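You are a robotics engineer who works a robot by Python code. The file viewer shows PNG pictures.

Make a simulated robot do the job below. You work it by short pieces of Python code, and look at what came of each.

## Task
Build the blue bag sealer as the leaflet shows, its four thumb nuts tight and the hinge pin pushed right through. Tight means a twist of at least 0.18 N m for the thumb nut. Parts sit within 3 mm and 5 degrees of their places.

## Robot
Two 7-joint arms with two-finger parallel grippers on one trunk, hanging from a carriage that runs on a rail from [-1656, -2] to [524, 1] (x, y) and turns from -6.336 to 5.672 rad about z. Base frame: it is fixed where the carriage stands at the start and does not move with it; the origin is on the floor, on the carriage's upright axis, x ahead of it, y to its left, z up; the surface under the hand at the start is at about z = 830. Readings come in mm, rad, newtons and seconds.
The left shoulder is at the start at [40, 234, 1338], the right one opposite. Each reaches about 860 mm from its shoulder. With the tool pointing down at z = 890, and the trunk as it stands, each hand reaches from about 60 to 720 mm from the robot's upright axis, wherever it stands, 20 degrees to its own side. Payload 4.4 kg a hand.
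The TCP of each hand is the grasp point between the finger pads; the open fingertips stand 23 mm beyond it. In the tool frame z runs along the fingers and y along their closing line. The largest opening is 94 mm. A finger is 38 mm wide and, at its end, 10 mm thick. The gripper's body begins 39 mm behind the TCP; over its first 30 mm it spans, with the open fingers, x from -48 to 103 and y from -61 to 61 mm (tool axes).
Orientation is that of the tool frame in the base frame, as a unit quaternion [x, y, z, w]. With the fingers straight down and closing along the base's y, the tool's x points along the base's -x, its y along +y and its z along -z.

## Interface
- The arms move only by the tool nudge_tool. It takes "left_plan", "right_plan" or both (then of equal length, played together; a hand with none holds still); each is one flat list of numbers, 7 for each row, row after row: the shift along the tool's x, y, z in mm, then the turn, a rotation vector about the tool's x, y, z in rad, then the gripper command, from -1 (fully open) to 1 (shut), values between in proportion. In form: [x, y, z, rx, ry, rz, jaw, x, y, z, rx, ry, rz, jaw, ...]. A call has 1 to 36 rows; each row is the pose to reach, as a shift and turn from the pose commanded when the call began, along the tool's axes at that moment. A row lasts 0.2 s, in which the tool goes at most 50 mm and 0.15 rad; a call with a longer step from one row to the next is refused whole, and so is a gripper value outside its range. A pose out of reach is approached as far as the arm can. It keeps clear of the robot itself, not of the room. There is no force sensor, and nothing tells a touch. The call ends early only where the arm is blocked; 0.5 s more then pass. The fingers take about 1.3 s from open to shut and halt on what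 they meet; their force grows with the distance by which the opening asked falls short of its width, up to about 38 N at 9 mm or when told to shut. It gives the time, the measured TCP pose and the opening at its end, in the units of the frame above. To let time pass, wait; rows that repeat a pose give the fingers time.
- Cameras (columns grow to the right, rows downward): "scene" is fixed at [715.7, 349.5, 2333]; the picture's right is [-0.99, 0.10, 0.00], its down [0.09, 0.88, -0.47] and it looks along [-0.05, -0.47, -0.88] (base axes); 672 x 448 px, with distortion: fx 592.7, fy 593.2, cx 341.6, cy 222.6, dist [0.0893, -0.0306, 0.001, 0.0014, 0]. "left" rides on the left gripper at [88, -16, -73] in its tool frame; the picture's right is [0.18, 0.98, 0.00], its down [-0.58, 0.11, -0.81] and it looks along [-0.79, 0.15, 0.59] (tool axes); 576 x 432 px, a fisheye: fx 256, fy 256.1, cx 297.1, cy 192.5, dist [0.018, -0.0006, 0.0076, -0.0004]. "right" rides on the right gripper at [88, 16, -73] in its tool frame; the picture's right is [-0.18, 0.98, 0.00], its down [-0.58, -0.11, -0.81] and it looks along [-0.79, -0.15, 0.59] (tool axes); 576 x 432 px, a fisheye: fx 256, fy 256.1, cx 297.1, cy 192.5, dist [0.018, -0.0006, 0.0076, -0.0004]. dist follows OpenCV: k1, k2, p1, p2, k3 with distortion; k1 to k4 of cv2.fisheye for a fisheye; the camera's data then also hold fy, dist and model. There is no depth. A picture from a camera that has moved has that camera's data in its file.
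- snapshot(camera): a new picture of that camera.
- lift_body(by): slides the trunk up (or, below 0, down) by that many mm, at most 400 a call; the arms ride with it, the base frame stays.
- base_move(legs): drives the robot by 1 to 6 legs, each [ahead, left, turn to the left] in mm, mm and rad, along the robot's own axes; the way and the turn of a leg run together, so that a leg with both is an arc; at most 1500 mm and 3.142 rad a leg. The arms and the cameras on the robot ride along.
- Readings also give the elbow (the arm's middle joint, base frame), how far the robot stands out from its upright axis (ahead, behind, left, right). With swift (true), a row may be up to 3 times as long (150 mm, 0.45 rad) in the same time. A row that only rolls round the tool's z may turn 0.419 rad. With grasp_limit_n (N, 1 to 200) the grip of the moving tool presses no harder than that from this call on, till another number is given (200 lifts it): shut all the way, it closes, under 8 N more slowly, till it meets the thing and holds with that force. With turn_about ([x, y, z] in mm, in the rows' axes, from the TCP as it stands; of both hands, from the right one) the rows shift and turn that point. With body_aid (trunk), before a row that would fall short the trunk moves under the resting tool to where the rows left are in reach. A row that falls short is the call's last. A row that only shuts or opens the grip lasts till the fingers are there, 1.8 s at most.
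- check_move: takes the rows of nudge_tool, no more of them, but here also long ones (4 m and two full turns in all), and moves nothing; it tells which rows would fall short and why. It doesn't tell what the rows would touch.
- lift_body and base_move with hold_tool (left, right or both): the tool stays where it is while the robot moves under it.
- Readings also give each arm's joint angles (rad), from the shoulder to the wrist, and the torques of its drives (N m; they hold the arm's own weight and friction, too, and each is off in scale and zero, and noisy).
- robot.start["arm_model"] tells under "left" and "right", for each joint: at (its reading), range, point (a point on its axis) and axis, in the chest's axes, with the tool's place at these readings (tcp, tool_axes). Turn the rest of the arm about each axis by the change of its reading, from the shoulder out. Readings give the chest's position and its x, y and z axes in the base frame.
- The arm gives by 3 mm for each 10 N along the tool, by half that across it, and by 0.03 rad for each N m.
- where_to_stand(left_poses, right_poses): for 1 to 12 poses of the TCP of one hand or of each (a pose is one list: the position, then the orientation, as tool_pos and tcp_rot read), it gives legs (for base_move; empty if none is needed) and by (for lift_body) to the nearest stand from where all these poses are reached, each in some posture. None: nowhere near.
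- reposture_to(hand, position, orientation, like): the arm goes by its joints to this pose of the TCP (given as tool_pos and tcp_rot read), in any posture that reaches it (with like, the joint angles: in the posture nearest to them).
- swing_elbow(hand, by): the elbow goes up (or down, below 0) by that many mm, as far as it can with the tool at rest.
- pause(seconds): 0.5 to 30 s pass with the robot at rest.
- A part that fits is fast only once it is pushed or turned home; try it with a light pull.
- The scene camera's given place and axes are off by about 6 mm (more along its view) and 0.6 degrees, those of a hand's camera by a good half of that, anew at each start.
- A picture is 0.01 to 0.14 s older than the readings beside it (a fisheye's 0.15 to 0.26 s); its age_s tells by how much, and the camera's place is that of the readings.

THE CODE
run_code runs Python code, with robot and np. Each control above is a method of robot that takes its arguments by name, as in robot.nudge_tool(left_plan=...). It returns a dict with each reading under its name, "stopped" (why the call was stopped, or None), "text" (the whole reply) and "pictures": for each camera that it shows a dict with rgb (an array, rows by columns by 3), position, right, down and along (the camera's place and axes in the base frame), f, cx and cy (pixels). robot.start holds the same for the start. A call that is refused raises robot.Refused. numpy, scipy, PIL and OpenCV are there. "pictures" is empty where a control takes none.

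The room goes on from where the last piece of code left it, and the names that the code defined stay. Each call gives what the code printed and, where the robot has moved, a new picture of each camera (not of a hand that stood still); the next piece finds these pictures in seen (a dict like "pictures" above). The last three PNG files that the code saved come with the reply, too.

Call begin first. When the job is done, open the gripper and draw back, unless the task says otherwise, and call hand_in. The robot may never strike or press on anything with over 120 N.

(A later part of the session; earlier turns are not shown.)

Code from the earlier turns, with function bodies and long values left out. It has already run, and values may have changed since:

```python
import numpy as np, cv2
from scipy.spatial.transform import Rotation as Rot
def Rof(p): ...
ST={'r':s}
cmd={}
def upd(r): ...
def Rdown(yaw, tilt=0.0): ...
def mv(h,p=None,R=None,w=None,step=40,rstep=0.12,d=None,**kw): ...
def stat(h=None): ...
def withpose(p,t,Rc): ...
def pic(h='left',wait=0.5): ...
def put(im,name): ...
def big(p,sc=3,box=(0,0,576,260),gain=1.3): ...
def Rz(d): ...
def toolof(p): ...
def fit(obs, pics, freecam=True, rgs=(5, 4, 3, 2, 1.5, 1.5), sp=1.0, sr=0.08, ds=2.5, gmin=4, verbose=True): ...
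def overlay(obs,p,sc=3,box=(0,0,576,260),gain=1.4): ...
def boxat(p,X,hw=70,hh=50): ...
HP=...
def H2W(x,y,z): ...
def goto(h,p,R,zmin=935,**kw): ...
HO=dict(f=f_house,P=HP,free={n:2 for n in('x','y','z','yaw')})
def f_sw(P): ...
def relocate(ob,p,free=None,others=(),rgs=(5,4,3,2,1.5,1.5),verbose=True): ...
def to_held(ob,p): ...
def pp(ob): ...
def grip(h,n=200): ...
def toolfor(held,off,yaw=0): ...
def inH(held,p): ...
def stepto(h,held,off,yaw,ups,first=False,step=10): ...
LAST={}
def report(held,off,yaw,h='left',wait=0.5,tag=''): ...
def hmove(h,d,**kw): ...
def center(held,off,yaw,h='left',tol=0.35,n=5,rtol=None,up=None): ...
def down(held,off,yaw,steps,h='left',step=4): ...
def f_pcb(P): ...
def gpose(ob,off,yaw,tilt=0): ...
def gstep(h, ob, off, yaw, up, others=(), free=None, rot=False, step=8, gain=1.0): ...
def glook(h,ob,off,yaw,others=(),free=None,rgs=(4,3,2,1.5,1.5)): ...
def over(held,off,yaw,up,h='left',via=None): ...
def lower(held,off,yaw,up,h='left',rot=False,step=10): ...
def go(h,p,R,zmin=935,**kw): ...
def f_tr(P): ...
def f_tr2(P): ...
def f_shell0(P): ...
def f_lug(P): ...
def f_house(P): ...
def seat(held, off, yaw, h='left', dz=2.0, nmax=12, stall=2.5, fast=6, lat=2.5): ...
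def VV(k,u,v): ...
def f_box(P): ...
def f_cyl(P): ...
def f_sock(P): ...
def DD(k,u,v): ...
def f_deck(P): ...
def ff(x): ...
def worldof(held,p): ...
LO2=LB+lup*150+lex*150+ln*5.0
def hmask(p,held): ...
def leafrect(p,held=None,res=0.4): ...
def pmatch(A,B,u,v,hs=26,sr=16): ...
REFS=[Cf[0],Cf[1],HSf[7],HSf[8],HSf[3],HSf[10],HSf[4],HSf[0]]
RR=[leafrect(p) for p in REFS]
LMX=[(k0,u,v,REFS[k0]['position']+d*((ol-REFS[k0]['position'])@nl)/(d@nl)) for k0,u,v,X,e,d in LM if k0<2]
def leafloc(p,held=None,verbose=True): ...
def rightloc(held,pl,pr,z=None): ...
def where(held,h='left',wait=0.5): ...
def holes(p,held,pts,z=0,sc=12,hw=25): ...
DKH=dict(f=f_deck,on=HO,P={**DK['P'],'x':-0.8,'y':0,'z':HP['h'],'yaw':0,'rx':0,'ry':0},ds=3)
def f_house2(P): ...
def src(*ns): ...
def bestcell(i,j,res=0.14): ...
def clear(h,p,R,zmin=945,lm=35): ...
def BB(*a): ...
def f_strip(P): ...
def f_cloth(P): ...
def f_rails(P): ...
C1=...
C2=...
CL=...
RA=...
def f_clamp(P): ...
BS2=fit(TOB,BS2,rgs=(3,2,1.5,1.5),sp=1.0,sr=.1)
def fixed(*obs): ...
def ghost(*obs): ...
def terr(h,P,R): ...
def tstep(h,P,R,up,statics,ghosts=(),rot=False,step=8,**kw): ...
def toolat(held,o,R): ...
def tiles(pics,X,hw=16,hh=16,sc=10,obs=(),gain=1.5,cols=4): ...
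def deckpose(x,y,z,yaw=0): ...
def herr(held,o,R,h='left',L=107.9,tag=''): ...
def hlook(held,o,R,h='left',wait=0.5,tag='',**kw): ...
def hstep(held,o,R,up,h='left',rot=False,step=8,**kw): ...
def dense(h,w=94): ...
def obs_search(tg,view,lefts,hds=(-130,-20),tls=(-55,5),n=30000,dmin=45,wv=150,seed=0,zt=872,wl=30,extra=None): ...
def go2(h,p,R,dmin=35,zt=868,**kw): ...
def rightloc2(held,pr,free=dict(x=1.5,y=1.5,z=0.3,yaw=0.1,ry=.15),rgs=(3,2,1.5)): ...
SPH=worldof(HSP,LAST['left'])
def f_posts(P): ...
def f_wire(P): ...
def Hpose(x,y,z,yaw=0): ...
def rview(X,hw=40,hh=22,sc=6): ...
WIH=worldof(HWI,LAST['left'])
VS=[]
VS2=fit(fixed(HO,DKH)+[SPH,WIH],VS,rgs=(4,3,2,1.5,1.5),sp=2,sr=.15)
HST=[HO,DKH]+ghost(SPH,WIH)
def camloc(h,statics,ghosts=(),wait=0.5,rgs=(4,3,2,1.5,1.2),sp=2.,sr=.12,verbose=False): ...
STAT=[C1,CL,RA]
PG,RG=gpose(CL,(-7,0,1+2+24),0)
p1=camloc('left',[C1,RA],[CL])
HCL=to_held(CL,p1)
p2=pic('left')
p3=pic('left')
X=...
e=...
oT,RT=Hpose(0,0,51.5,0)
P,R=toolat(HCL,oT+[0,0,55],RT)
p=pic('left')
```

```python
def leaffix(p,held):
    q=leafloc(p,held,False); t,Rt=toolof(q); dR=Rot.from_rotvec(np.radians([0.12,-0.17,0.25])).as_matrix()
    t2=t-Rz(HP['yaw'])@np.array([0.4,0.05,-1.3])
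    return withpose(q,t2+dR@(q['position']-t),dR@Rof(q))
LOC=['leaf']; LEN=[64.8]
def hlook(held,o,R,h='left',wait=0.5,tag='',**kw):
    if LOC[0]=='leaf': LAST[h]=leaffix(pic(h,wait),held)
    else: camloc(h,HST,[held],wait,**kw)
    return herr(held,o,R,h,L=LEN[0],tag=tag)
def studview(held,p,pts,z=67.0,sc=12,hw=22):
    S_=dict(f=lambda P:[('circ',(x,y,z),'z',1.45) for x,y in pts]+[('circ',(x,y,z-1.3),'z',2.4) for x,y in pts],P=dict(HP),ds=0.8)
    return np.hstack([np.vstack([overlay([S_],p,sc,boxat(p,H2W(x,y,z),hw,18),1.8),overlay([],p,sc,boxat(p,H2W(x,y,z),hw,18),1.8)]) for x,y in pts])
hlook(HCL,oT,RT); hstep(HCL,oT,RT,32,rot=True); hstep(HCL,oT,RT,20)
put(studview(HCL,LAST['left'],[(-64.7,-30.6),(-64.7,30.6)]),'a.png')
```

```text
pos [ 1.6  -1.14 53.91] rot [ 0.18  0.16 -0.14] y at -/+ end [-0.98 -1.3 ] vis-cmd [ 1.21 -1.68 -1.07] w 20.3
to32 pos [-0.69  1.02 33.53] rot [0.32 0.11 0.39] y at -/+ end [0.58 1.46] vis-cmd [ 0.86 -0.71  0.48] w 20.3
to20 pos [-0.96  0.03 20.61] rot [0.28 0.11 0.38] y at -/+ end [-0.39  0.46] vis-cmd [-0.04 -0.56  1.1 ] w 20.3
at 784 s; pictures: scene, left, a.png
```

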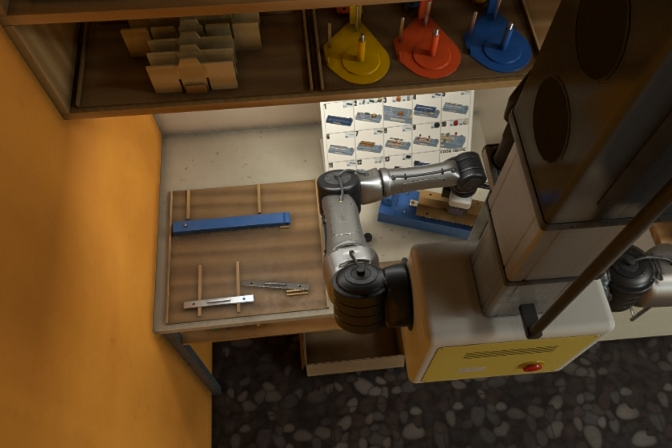

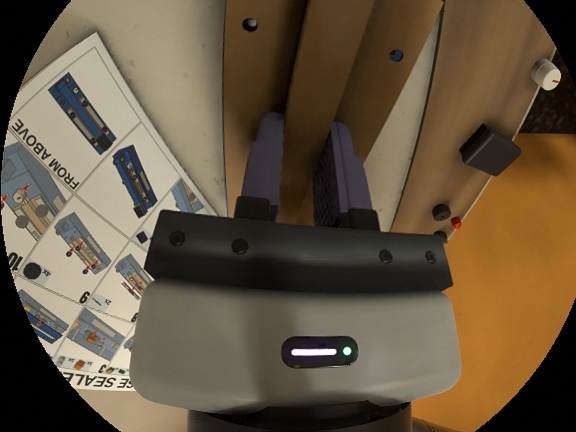

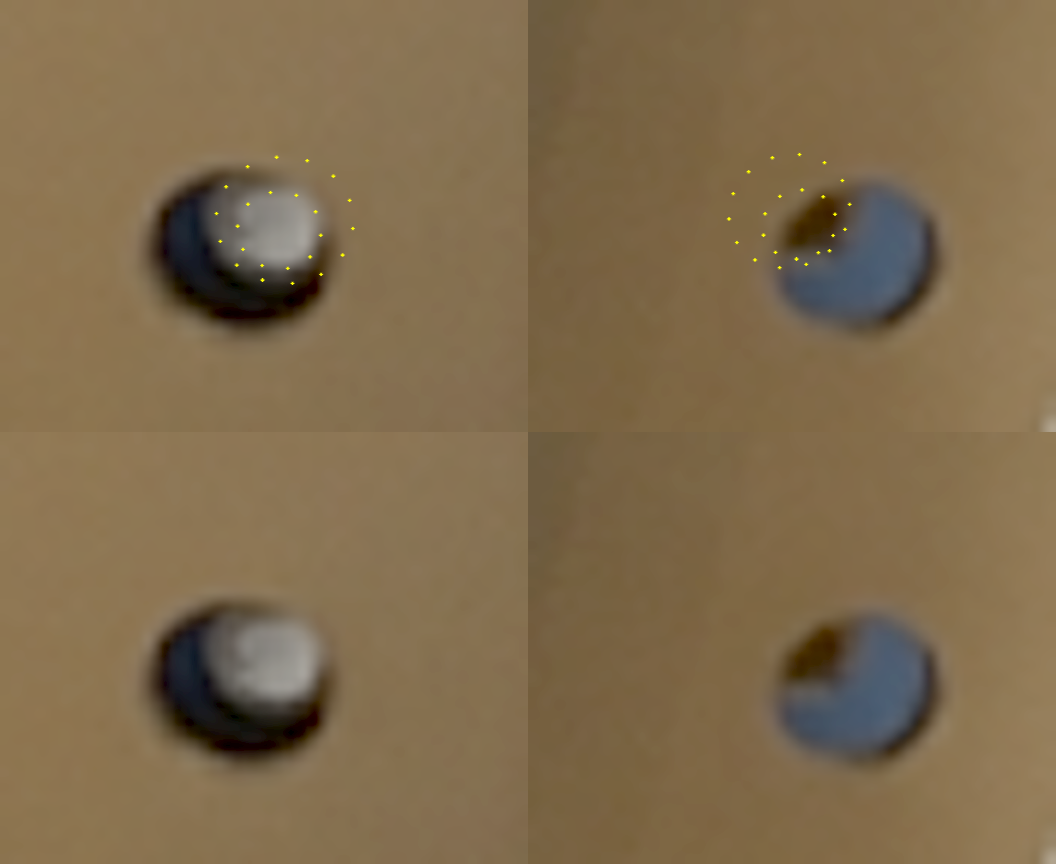

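```python
def tune(held,o,R,h='left',tol=0.45,ytol=0.22,n=6):
    e,rr=herr(held,o,R,h,L=LEN[0])
    for i in range(n):
        dy=abs(rr[2])>ytol; dt=np.hypot(e[0],e[1])>tol
        if not(dy or dt): break
        mv(h,cmd[h][0]-(R@np.array([e[0],e[1],0])*0.7 if dt else 0),(Rz(-rr[2]*0.7)@cmd[h][1]) if dy else None)
        e,rr=hlook(held,o,R,h,tag='t')
    return e,rr
def descend(held,o,R,steps,h='left',stall=1.2,lat=1.3,cb=None):
    e,rr=herr(held,o,R,h,L=LEN[0]); z0=cmd[h][0][2]-e[2]
    for dz in steps:
        r=mv(h,d=[0,0,-dz],step=3); e,rr=hlook(held,o,R,h,tag='d')
        if cb: cb()
        lag=e[2]-(cmd[h][0][2]-z0)
        if r['stopped'] or lag>stall or np.hypot(e[0],e[1])>lat: break
    print('lag',round(lag,2)); return e,lag
tune(HCL,oT,RT)
descend(HCL,oT,RT,[3,2,2,2])
put(studview(HCL,LAST['left'],[(-64.7,-30.6),(-64.7,30.6)]),'a.png')
```

```text
pos [-0.96  0.03 20.61] rot [0.28 0.11 0.38] y at -/+ end [-0.39  0.46] vis-cmd [-0.04 -0.56  1.1 ] w 20.3
t pos [-0.2   0.13 20.62] rot [ 0.27  0.07 -0.08] y at -/+ end [0.22 0.03] vis-cmd [ 0.08 -0.42  1.11] w 20.3
 pos [-0.2   0.13 20.62] rot [ 0.27  0.07 -0.08] y at -/+ end [0.22 0.03] vis-cmd [ 0.08 -0.42  1.11] w 20.3
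d pos [-0.13 -0.   18.26] rot [ 0.32  0.07 -0.07] y at -/+ end [ 0.08 -0.09] vis-cmd [ 0.1  -0.59  1.74] w 20.3
d pos [-0.16  0.09 16.19] rot [ 0.3   0.06 -0.1 ] y at -/+ end [ 0.2  -0.02] vis-cmd [ 0.1  -0.47  1.67] w 20.3
d pos [-0.2   0.11 14.21] rot [ 0.32  0.09 -0.1 ] y at -/+ end [ 0.21 -0.  ] vis-cmd [ 0.07 -0.46  1.69] w 20.3
d pos [-0.24  0.05 12.73] rot [ 0.32  0.06 -0.08] y at -/+ end [ 0.14 -0.04] vis-cmd [ 0.   -0.5   2.21] w 20.3
lag 1.11
at 789 s; pictures: scene, left, a.png
```

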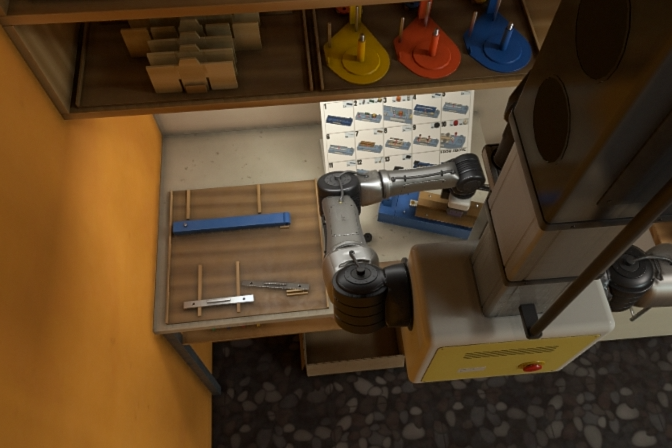

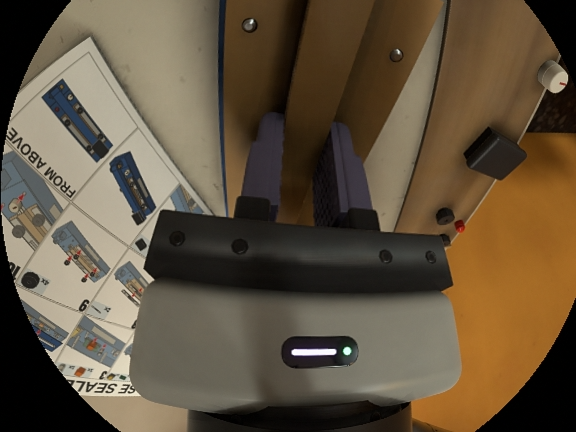

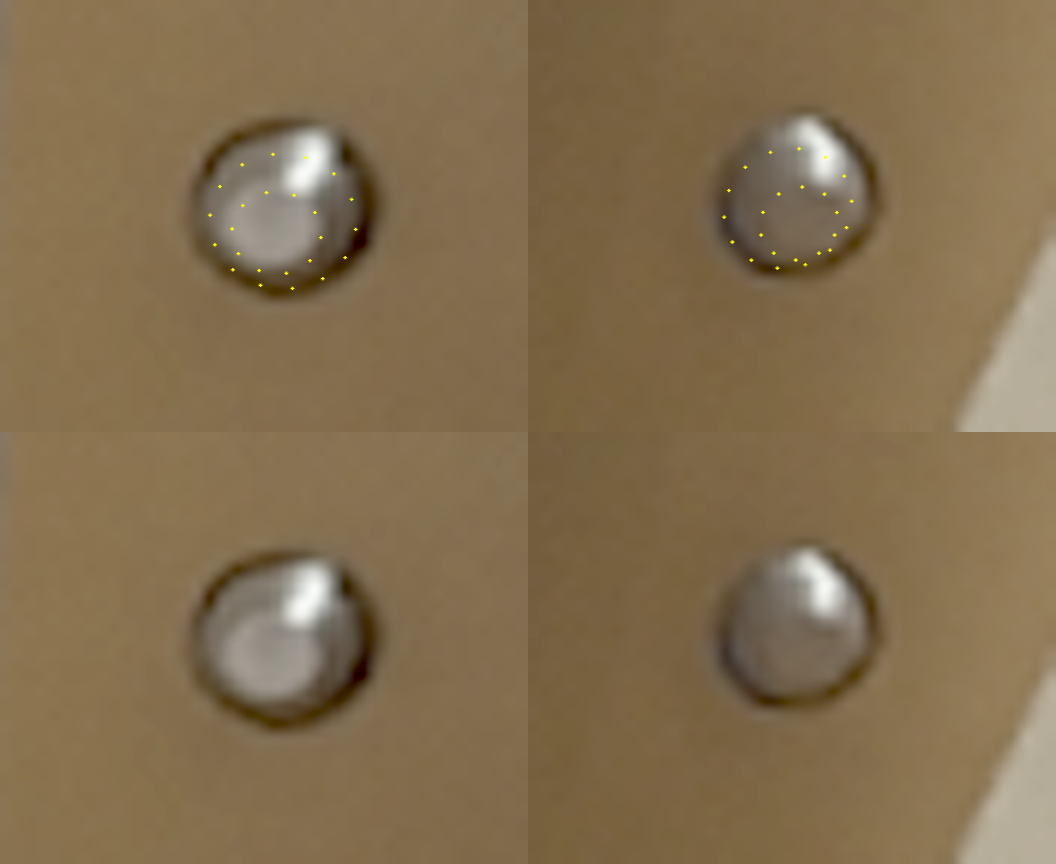

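```python
descend(HCL,oT,RT,[2,2,3,3,2,1.2,1.2,1.2],stall=1.5)
X=dict(HCL,P=dict(HCL['P'])); relocate(X,LAST['left'],dict(x=1,y=1,z=.5,yaw=.5,rx=.5,ry=.5),rgs=(3,2,1.5))
put(overlay(HST+[HCL],LAST['left'],3,(120,0,480,230)),'a.png')
```

```text
pos [-0.24  0.05 12.73] rot [ 0.32  0.06 -0.08] y at -/+ end [ 0.14 -0.04] vis-cmd [ 0.   -0.5   2.21] w 20.3
d pos [-0.4   0.08 10.51] rot [ 0.23 -0.02 -0.05] y at -/+ end [0.14 0.02] vis-cmd [-0.16 -0.37  1.98] w 20.3
d pos [ 0.1  -0.7   8.48] rot [ 0.33  0.05 -0.05] y at -/+ end [-0.64 -0.75] vis-cmd [ 0.09 -1.32  1.96] w 20.3
d pos [-0.14 -0.68  5.79] rot [ 0.29  0.03 -0.06] y at -/+ end [-0.61 -0.75] vis-cmd [-0.14 -1.21  2.27] w 20.3
d pos [-0.1  -0.61  2.66] rot [ 0.32  0.04 -0.08] y at -/+ end [-0.52 -0.7 ] vis-cmd [-0.08 -1.16  2.14] w 20.3
d pos [-0.93 -0.81  1.08] rot [ 0.24 -0.12  0.03] y at -/+ end [-0.84 -0.78] vis-cmd [-0.99 -1.04  2.54] w 20.3
d pos [-0.85 -0.75  1.1 ] rot [ 0.24 -0.11 -0.03] y at -/+ end [-0.72 -0.78] vis-cmd [-0.89 -1.    3.76] w 20.3
lag 1.57
fit n=179 med=0.14 x=-7.33(0.12) y=0.09(0.04) z=-28.09(0.14) yaw=-179.96(0.05) rx=0.07(0.12) ry=0.04(0.14)
at 795 s; pictures: scene, left, a.png
```

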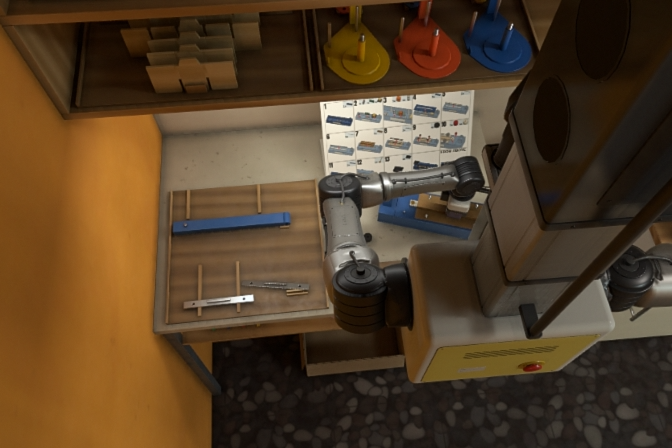

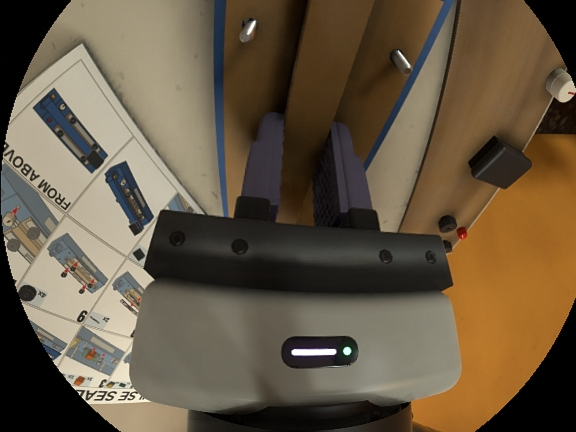

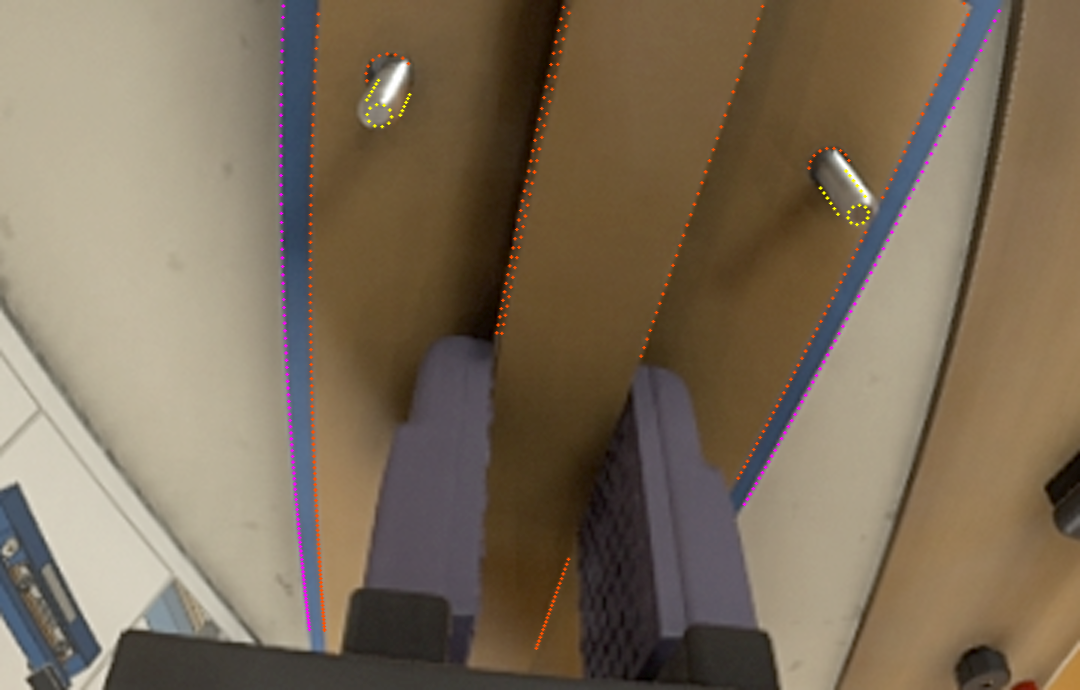

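```python
CLH=worldof(HCL,LAST['left']); CLH['P'].update(z=51.6,rx=0,ry=0)
mv('left',d=[0,0,1.2]); mv('left',w=36); upd(robot.pause(seconds=0.6)); mv('left',d=[0,0,40],step=10); mv('left',w=70)
VS=[]
for P,hd in [(H2W(-40,0,135),-18.5),(H2W(0,15,135),-108),(H2W(90,0,138),-18.5)]:
    if goto('left',P,Rdown(hd),zmin=915): VS.append(pic('left'))
CLH['free']=dict(x=1,y=1,z=1,yaw=.5,rx=.5,ry=.3)
VS2=fit(fixed(HO,DKH)+ghost(SPH,WIH)+[CLH],VS,rgs=(4,3,2,1.5,1.5),sp=2,sr=.15); CLH['free']={}
put(np.vstack([overlay([CLH],p,2,(0,0,576,220)) for p in VS2]),'a.png')
```

```text
fit n=2379 med=0.21 x=-0.69(0.09) y=0.30(0.04) z=52.47(0.08) yaw=-0.05(0.03) rx=-0.10(0.09) ry=0.02(0.06)
at 808 s; pictures: scene, left, a.png
```

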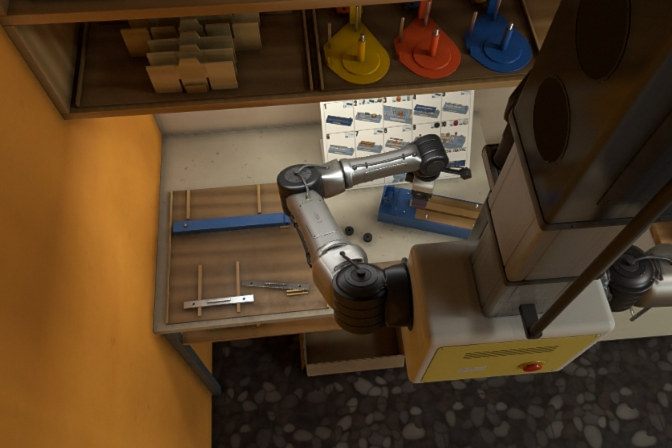

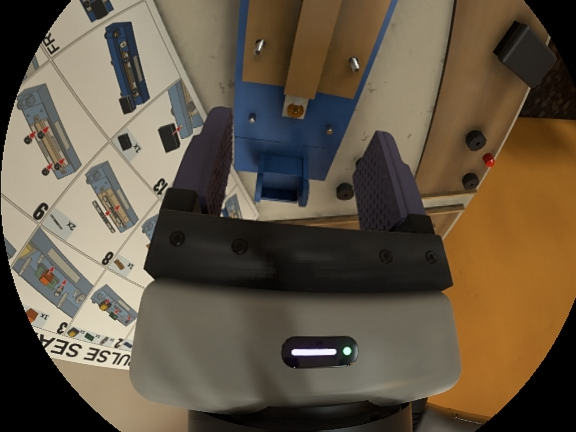

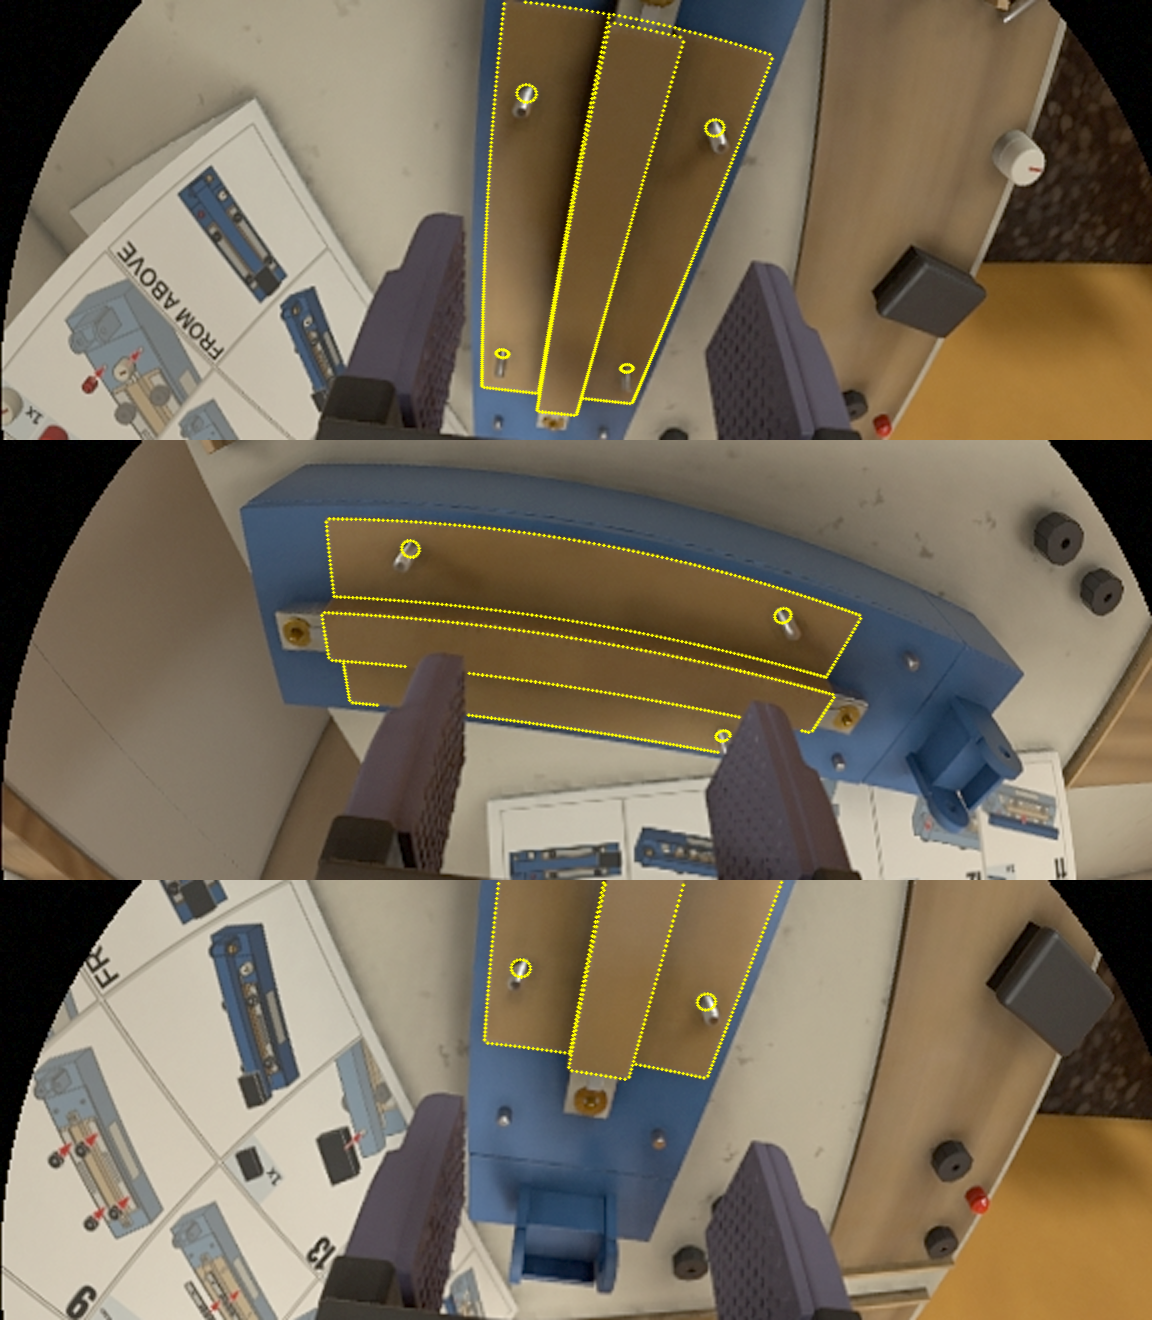

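```python
HST=[HO,DKH,CLH]+ghost(SPH,WIH); LOC[0]='house'
go('left',(600,-330,1010),Rdown(-40),zmin=930)
C2S=[]
for P,hd in [((800,-265,915),-10),((815,-300,915),-90),((850,-270,915),-10),((830,-270,910),30)]:
    if goto('left',P,Rdown(hd),zmin=880): C2S.append(pic('left')); stat('left')
put(np.vstack([np.hstack([big(p,1.8,(120,0,470,220)) for p in C2S[i:i+2]]) for i in (0,2) if len(C2S)>i+1]),'a.png')
```

```text
left p [ 800.2 -268.4  914.1] dp [ 0.2 -3.4 -0.9] drot(deg,base) [0.27 0.44 0.02] w 70.4 q [0.83, 1.5, -1.61, 2.25, 0.99, -1.03, 2.32] elb [1002.5, -87.3, 1258.3]
left p [ 816.  -301.5  914.1] dp [ 1.  -1.5 -0.9] drot(deg,base) [ 0.41  0.08 -0.32] w 70.4 q [0.88, 1.46, -1.6, 2.14, 1.08, -1.04, 0.82] elb [996.5, -95.6, 1255.5]
left p [ 851.6 -273.5  916.2] dp [ 1.6 -3.5  1.2] drot(deg,base) [0.13 0.22 0.02] w 70.4 q [0.78, 1.57, -1.55, 2.14, 1.09, -0.94, 2.13] elb [1003.4, -65.9, 1277.6]
left p [ 830.8 -271.9  910.5] dp [ 0.8 -1.9  0.5] drot(deg,base) [0.33 0.09 0.13] w 70.4 q [0.74, 1.53, -1.52, 2.18, 1.03, -0.97, 2.92] elb [1002.8, -75.3, 1271.0]
at 822 s; pictures: scene, left, a.png
```

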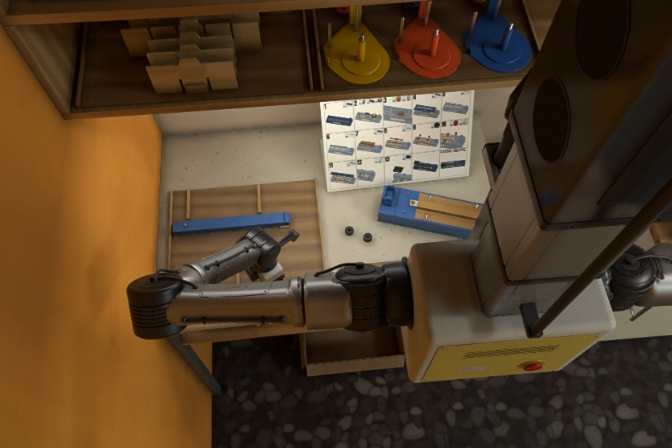

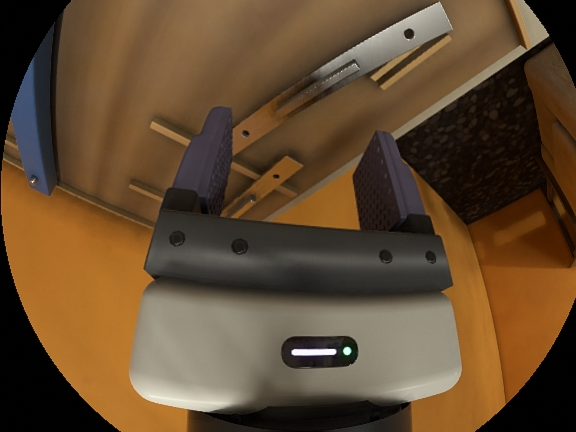

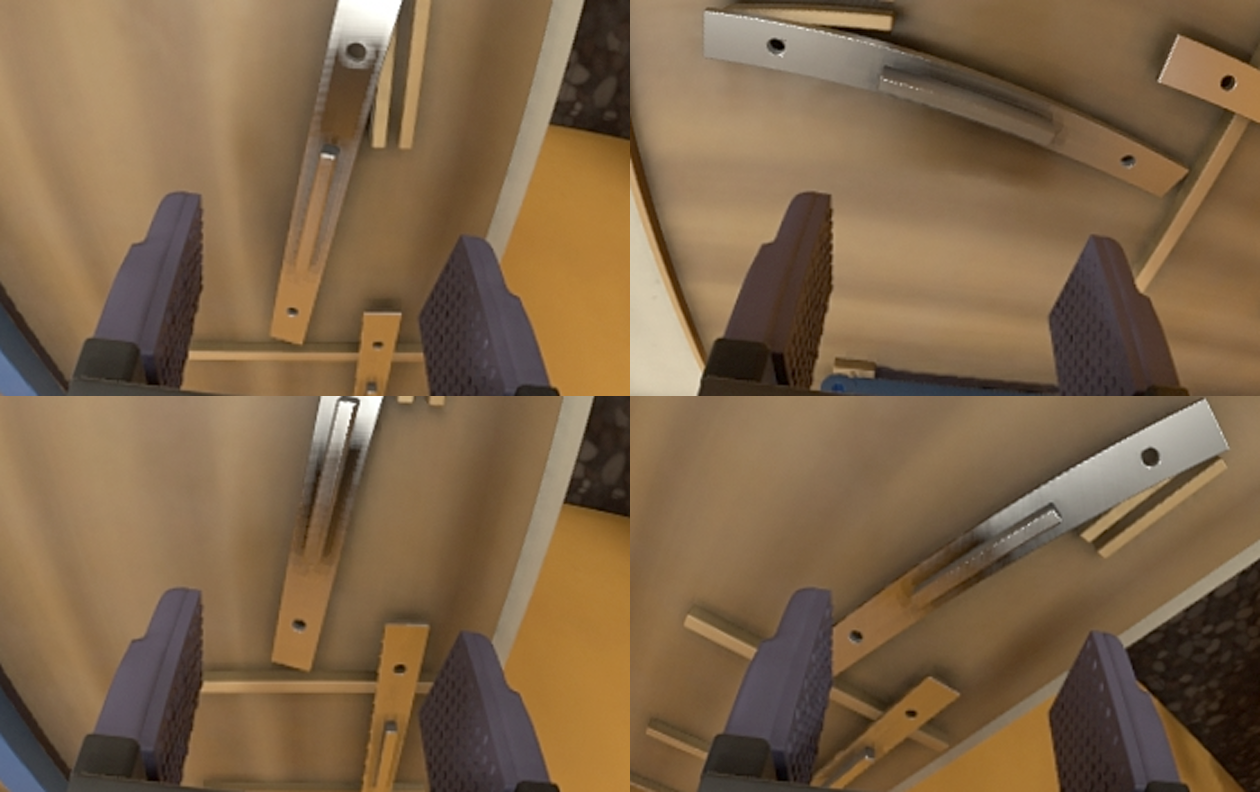

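```python
C2['P'].update(rh=C1['P']['rh'],b=C1['P']['b'],rx=8,ry=1.5)
def f_bars(P): return [('box',-P['a'],P['a'],s*P['d']-P['b'],s*P['d']+P['b'],0,P['h'],'t') for s in(-1,1)]
C2['free']=dict(x=1,y=1,z=1,yaw=.5,rx=6,ry=.5)
RA['P']['a']=72.5; RA['P']['y']-=1.3; RA['free']=dict(y=1,a=1)
C2S2=fit([C2,RA]+fixed(C1),C2S+BS2[4:6],rgs=(4,3,2,1.5,1.5),sp=1.5,sr=.12); RA['free']={}
put(np.vstack([np.hstack([overlay([C2,C1,RA],p,1.8,(120,0,470,220)) for p in C2S2[i:i+2]]) for i in (0,2)]),'a.png')
STAT=[C1,RA,C2]
C1['P'].update(rx=0,ry=0)
PG,RG=gpose(C1,(-8,0,2.5+1.8+24),0); print(PG)
go('left',PG+[0,0,45],RG,zmin=875); mv('left',w=15)
camloc('left',STAT); terr('left',PG,RG)
tstep('left',PG,RG,22,STAT,rot=True); tstep('left',PG,RG,10,STAT,step=6)
put(overlay(STAT,LAST['left'],3,(120,0,480,230)),'b.png')
```

```text
fit n=2461 med=0.17 x=816.15(0.09) y=-270.38(0.08) z=838.93(0.16) yaw=-10.55(0.04) rx=12.91(0.20) ry=1.84(0.09) y=-276.73(0.13) a=72.12(0.13)
[ 956.66 -238.05  870.34]
tool err (x,y,up) [-0.74  2.11 44.61] rot [ 0.28  0.17 -0.33] vis-meas [-1.39 -0.15 -0.75] meas-cmd [ 2.14 -1.95  0.36]
tool err (x,y,up) [ 0.08  1.01 23.14] rot [0.31 0.22 0.19] vis-meas [-0.51 -1.06 -0.53] meas-cmd [ 1.19 -2.05  1.28]
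tool err (x,y,up) [-0.2  -0.02  9.  ] rot [0.28 0.2  0.16] vis-meas [-0.44 -0.03 -0.37] meas-cmd [ 1.32 -3.06  0.11]
at 831 s; pictures: scene, left, a.png, b.png
```

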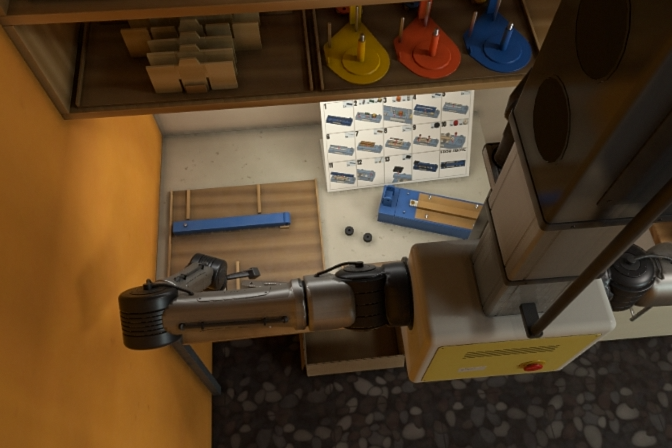

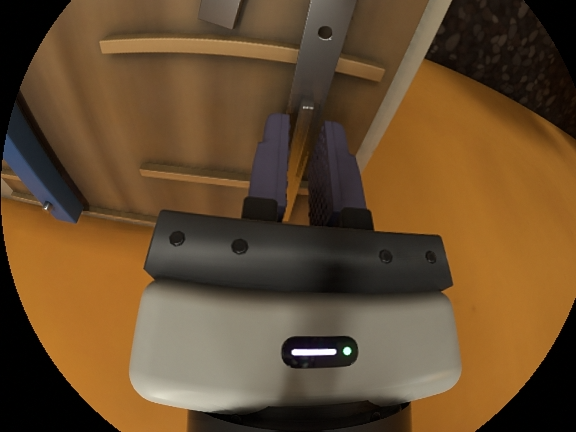

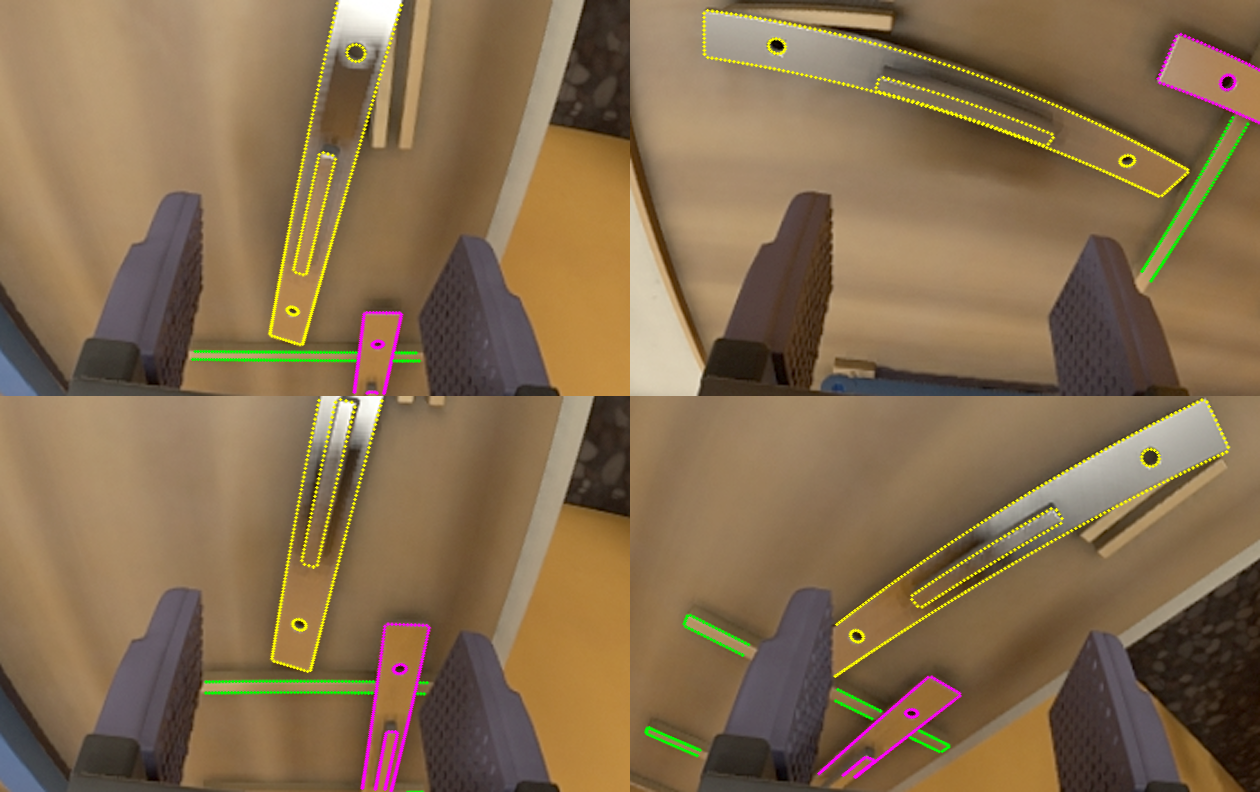

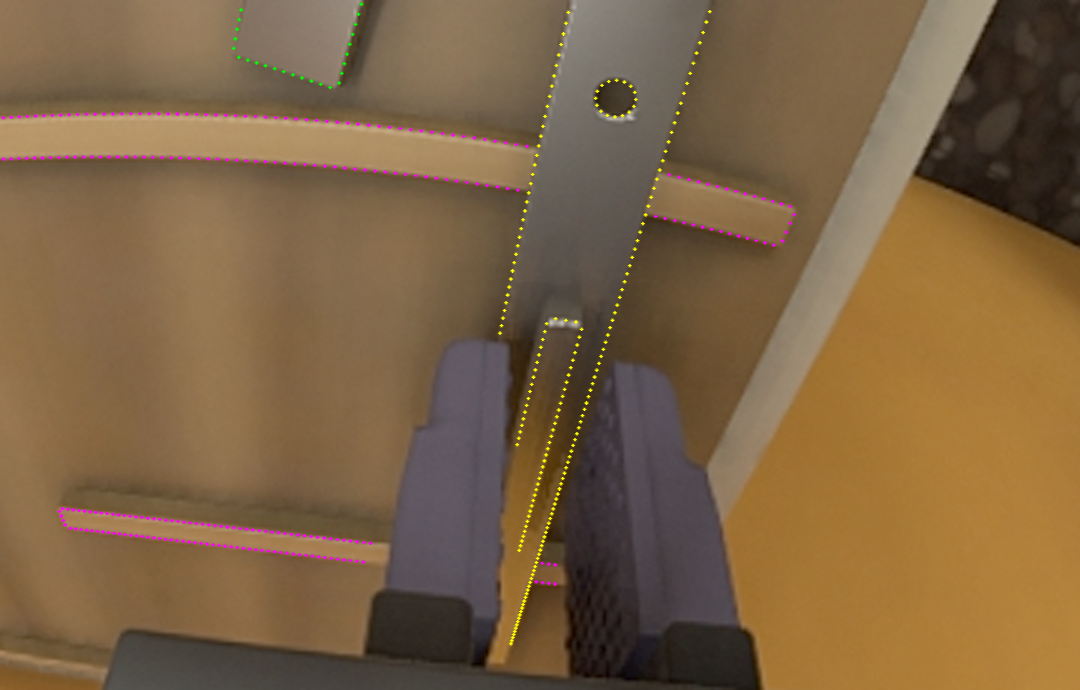

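```python
mv('left',d=[0,0,-5.5],step=3); camloc('left',STAT); e=terr('left',PG,RG)
mv('left',d=[0,0,-e[2]],step=3); camloc('left',STAT,wait=0.8); e=terr('left',PG,RG)
grip('left',200)
p1=camloc('left',[C2,RA],[C1]); HC1=to_held(C1,p1); print(pp(HC1))
mv('left',d=[0,0,6],step=3); mv('left',d=[0,0,40],step=10); p3=pic('left'); print(ST['r']['left_width'])
relocate(HC1,p3,dict(x=.7,y=1,z=.3,yaw=.4,rx=.3,ry=.15),rgs=(3,2,1.5))
put(overlay([HC1],p3,3,(120,0,480,230)),'a.png')
oT,RT=Hpose(0,-30.6,53.4,0)
mv('left',d=[0,0,70],step=25)
go('left',(700,-340,1010),Rdown(-8))
P,R=toolat(HC1,oT+[0,0,45],RT)
go('left',P+[60,0,45],R); go('left',P,R,zmin=920)
hlook(HC1,oT,RT,verbose=True); hstep(HC1,oT,RT,28,rot=True); hstep(HC1,oT,RT,18)
put(overlay(HST+[HC1],LAST['left'],3,(120,0,520,230)),'b.png')
put(studview(HC1,LAST['left'],[(-64.7,-30.6),(-64.7,30.6)]),'c.png')
```

```text
tool err (x,y,up) [-0.23 -0.08  3.52] rot [0.27 0.18 0.16] vis-meas [-2.01  0.94  0.56] meas-cmd [ 2.92 -3.96 -0.79]
tool err (x,y,up) [-0.4  -1.03  0.06] rot [0.25 0.17 0.14] vis-meas [ 0.66 -0.41  0.09] meas-cmd [ 0.42 -1.66 -0.27]
width 5.0
{'x': -7.69, 'y': 1.22, 'z': -27.36, 'yaw': 179.83, 'rx': -0.21, 'ry': -0.16}
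5.0
fit n=52 med=0.45 x=-7.55(0.20) y=0.03(0.19) z=-27.51(0.27) yaw=180.08(0.19) rx=-0.27(0.30) ry=-0.21(0.15)
fit n=243 med=0.14 
 pos [ 2.14  2.79 46.51] rot [0.24 0.04 0.03] y at -/+ end [2.76 2.82] vis-cmd [2.9  1.85 1.51] w 5.0
to28 pos [ 0.44 -2.22 28.39] rot [-0.16 -0.04  0.17] y at -/+ end [-2.41 -2.03] vis-cmd [ 2.61 -0.34  1.9 ] w 5.0
to18 pos [-2.49 -0.24 17.77] rot [-0.06 -0.06  0.16] y at -/+ end [-0.42 -0.06] vis-cmd [0.15 0.23 1.67] w 5.0
at 847 s; pictures: scene, left, a.png, b.png, c.png
```

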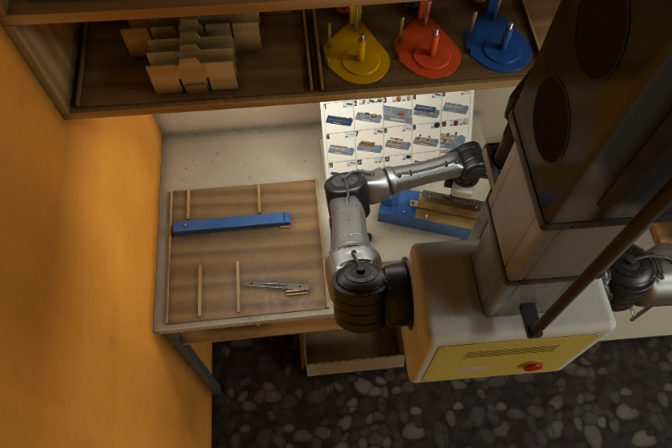

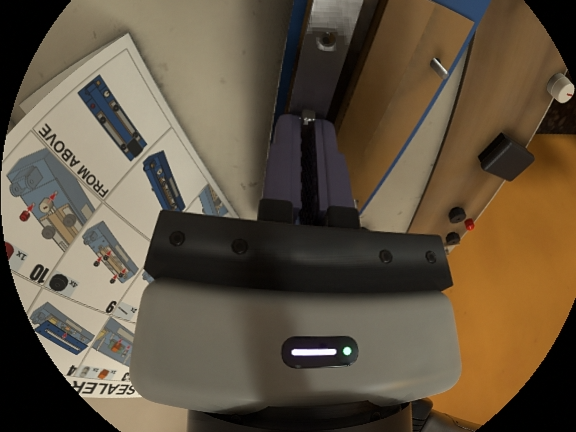

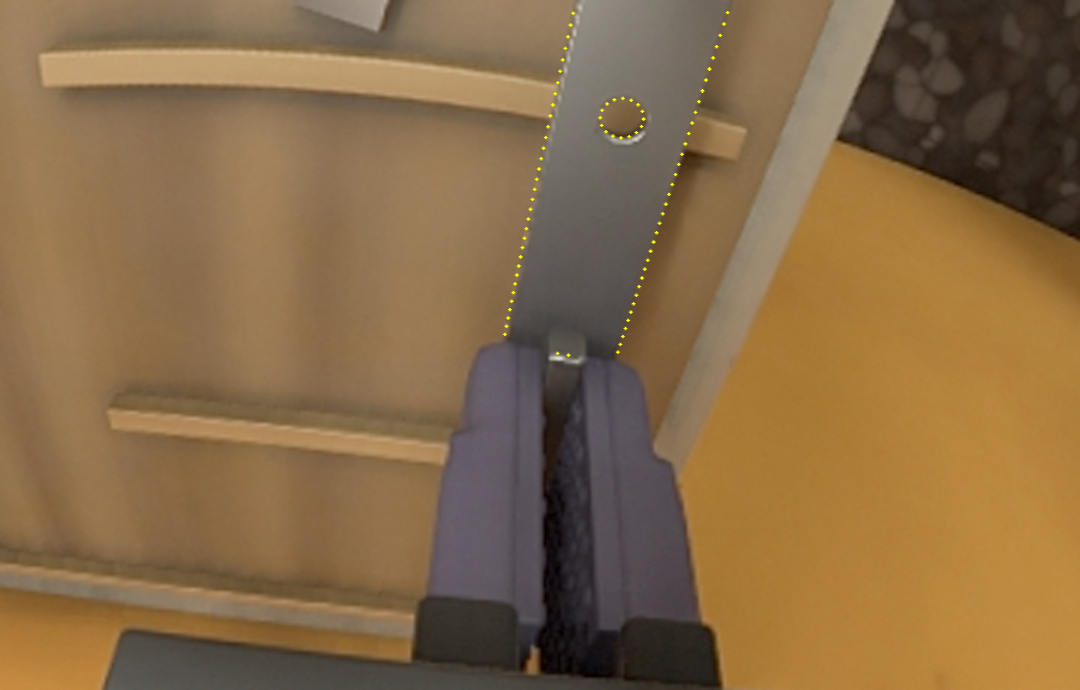

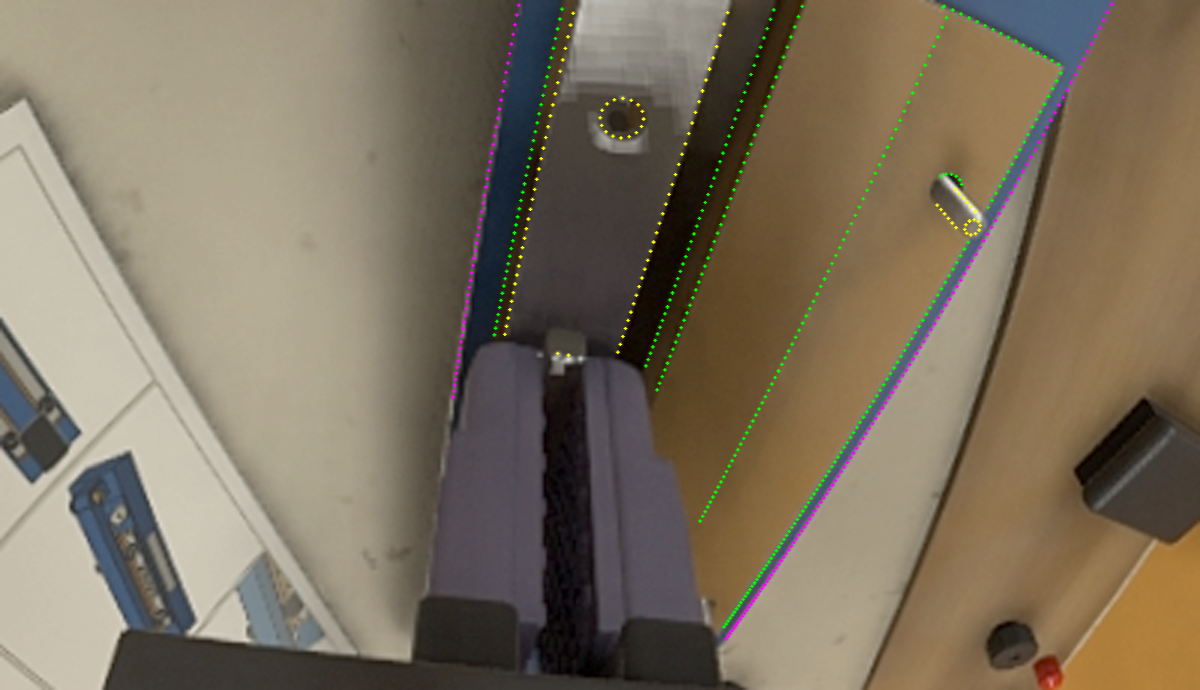

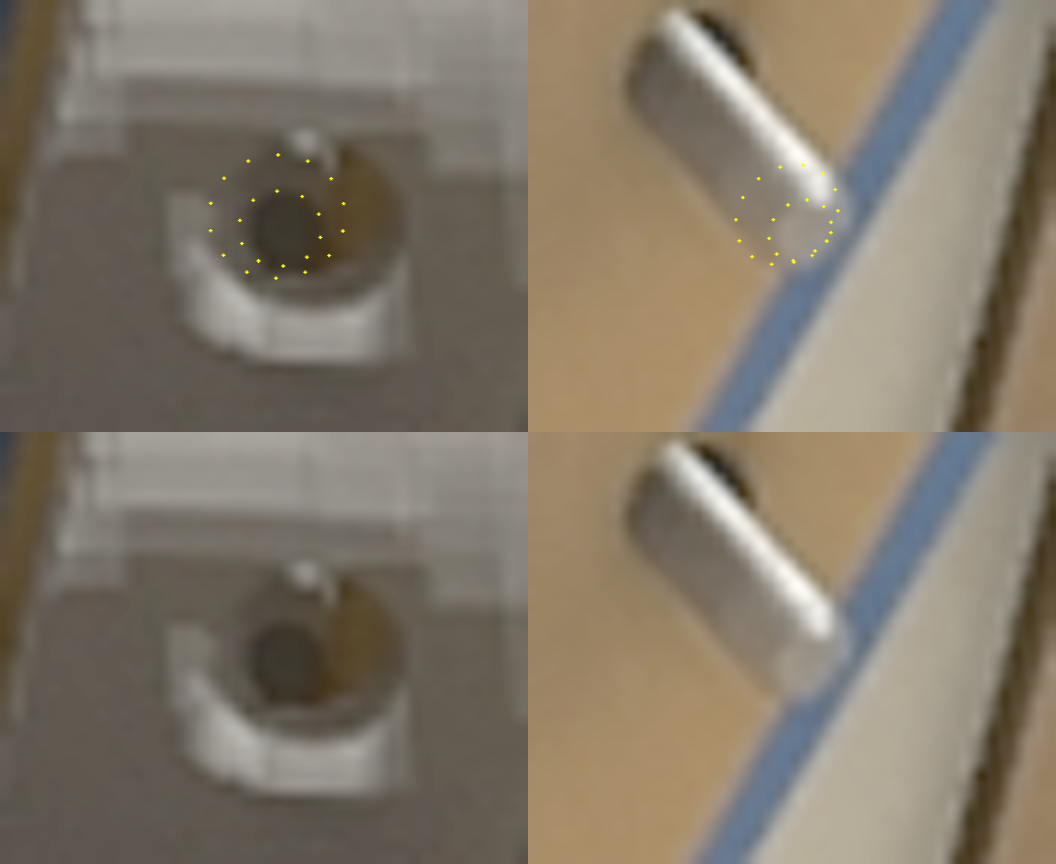

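```python
HC1['P'].update(x=-7.8,yaw=180.0)
hlook(HC1,oT,RT,wait=0)
e,rr=tune(HC1,oT,RT,tol=0.45,n=7)
ims=[studview(HC1,LAST['left'],[(-64.7,-30.6)])]
if np.hypot(e[0],e[1])<0.7:
    descend(HC1,oT,RT,[2.5,2,2,2],stall=1.6)
    ims.append(studview(HC1,LAST['left'],[(-64.7,-30.6)]))
put(np.hstack(ims),'a.png')
```

```text
pos [-2.23 -0.23 17.74] rot [-0.05 -0.06  0.09] y at -/+ end [-0.33 -0.13] vis-cmd [0.16 0.24 1.64] w 5.0
 pos [-2.23 -0.23 17.74] rot [-0.05 -0.06  0.09] y at -/+ end [-0.33 -0.13] vis-cmd [0.16 0.24 1.64] w 5.0
t pos [ 0.03 -1.13 18.16] rot [-0.2  -0.07  0.07] y at -/+ end [-1.21 -1.05] vis-cmd [ 0.5  -0.91  2.05] w 5.0
t pos [-0.21  0.2  17.22] rot [-0.06 -0.09  0.07] y at -/+ end [0.11 0.28] vis-cmd [ 0.44 -0.4   1.11] w 5.0
 pos [-0.21  0.2  17.22] rot [-0.06 -0.09  0.07] y at -/+ end [0.11 0.28] vis-cmd [ 0.44 -0.4   1.11] w 5.0
d pos [-0.13  0.26 15.23] rot [-0.1  -0.06  0.09] y at -/+ end [0.16 0.36] vis-cmd [ 0.55 -0.35  1.63] w 5.0
d pos [-0.17  0.25 13.44] rot [-0.09 -0.06  0.07] y at -/+ end [0.17 0.33] vis-cmd [ 0.51 -0.36  1.83] w 5.0
d pos [-0.08  0.42 10.99] rot [-0.1  -0.08  0.09] y at -/+ end [0.32 0.52] vis-cmd [ 0.64 -0.21  1.38] w 5.0
d pos [-0.1  -0.7   9.72] rot [-0.23 -0.11  0.02] y at -/+ end [-0.72 -0.68] vis-cmd [ 0.27 -1.2   2.1 ] w 5.0
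lag 1.0
at 853 s; pictures: scene, left, a.png
```

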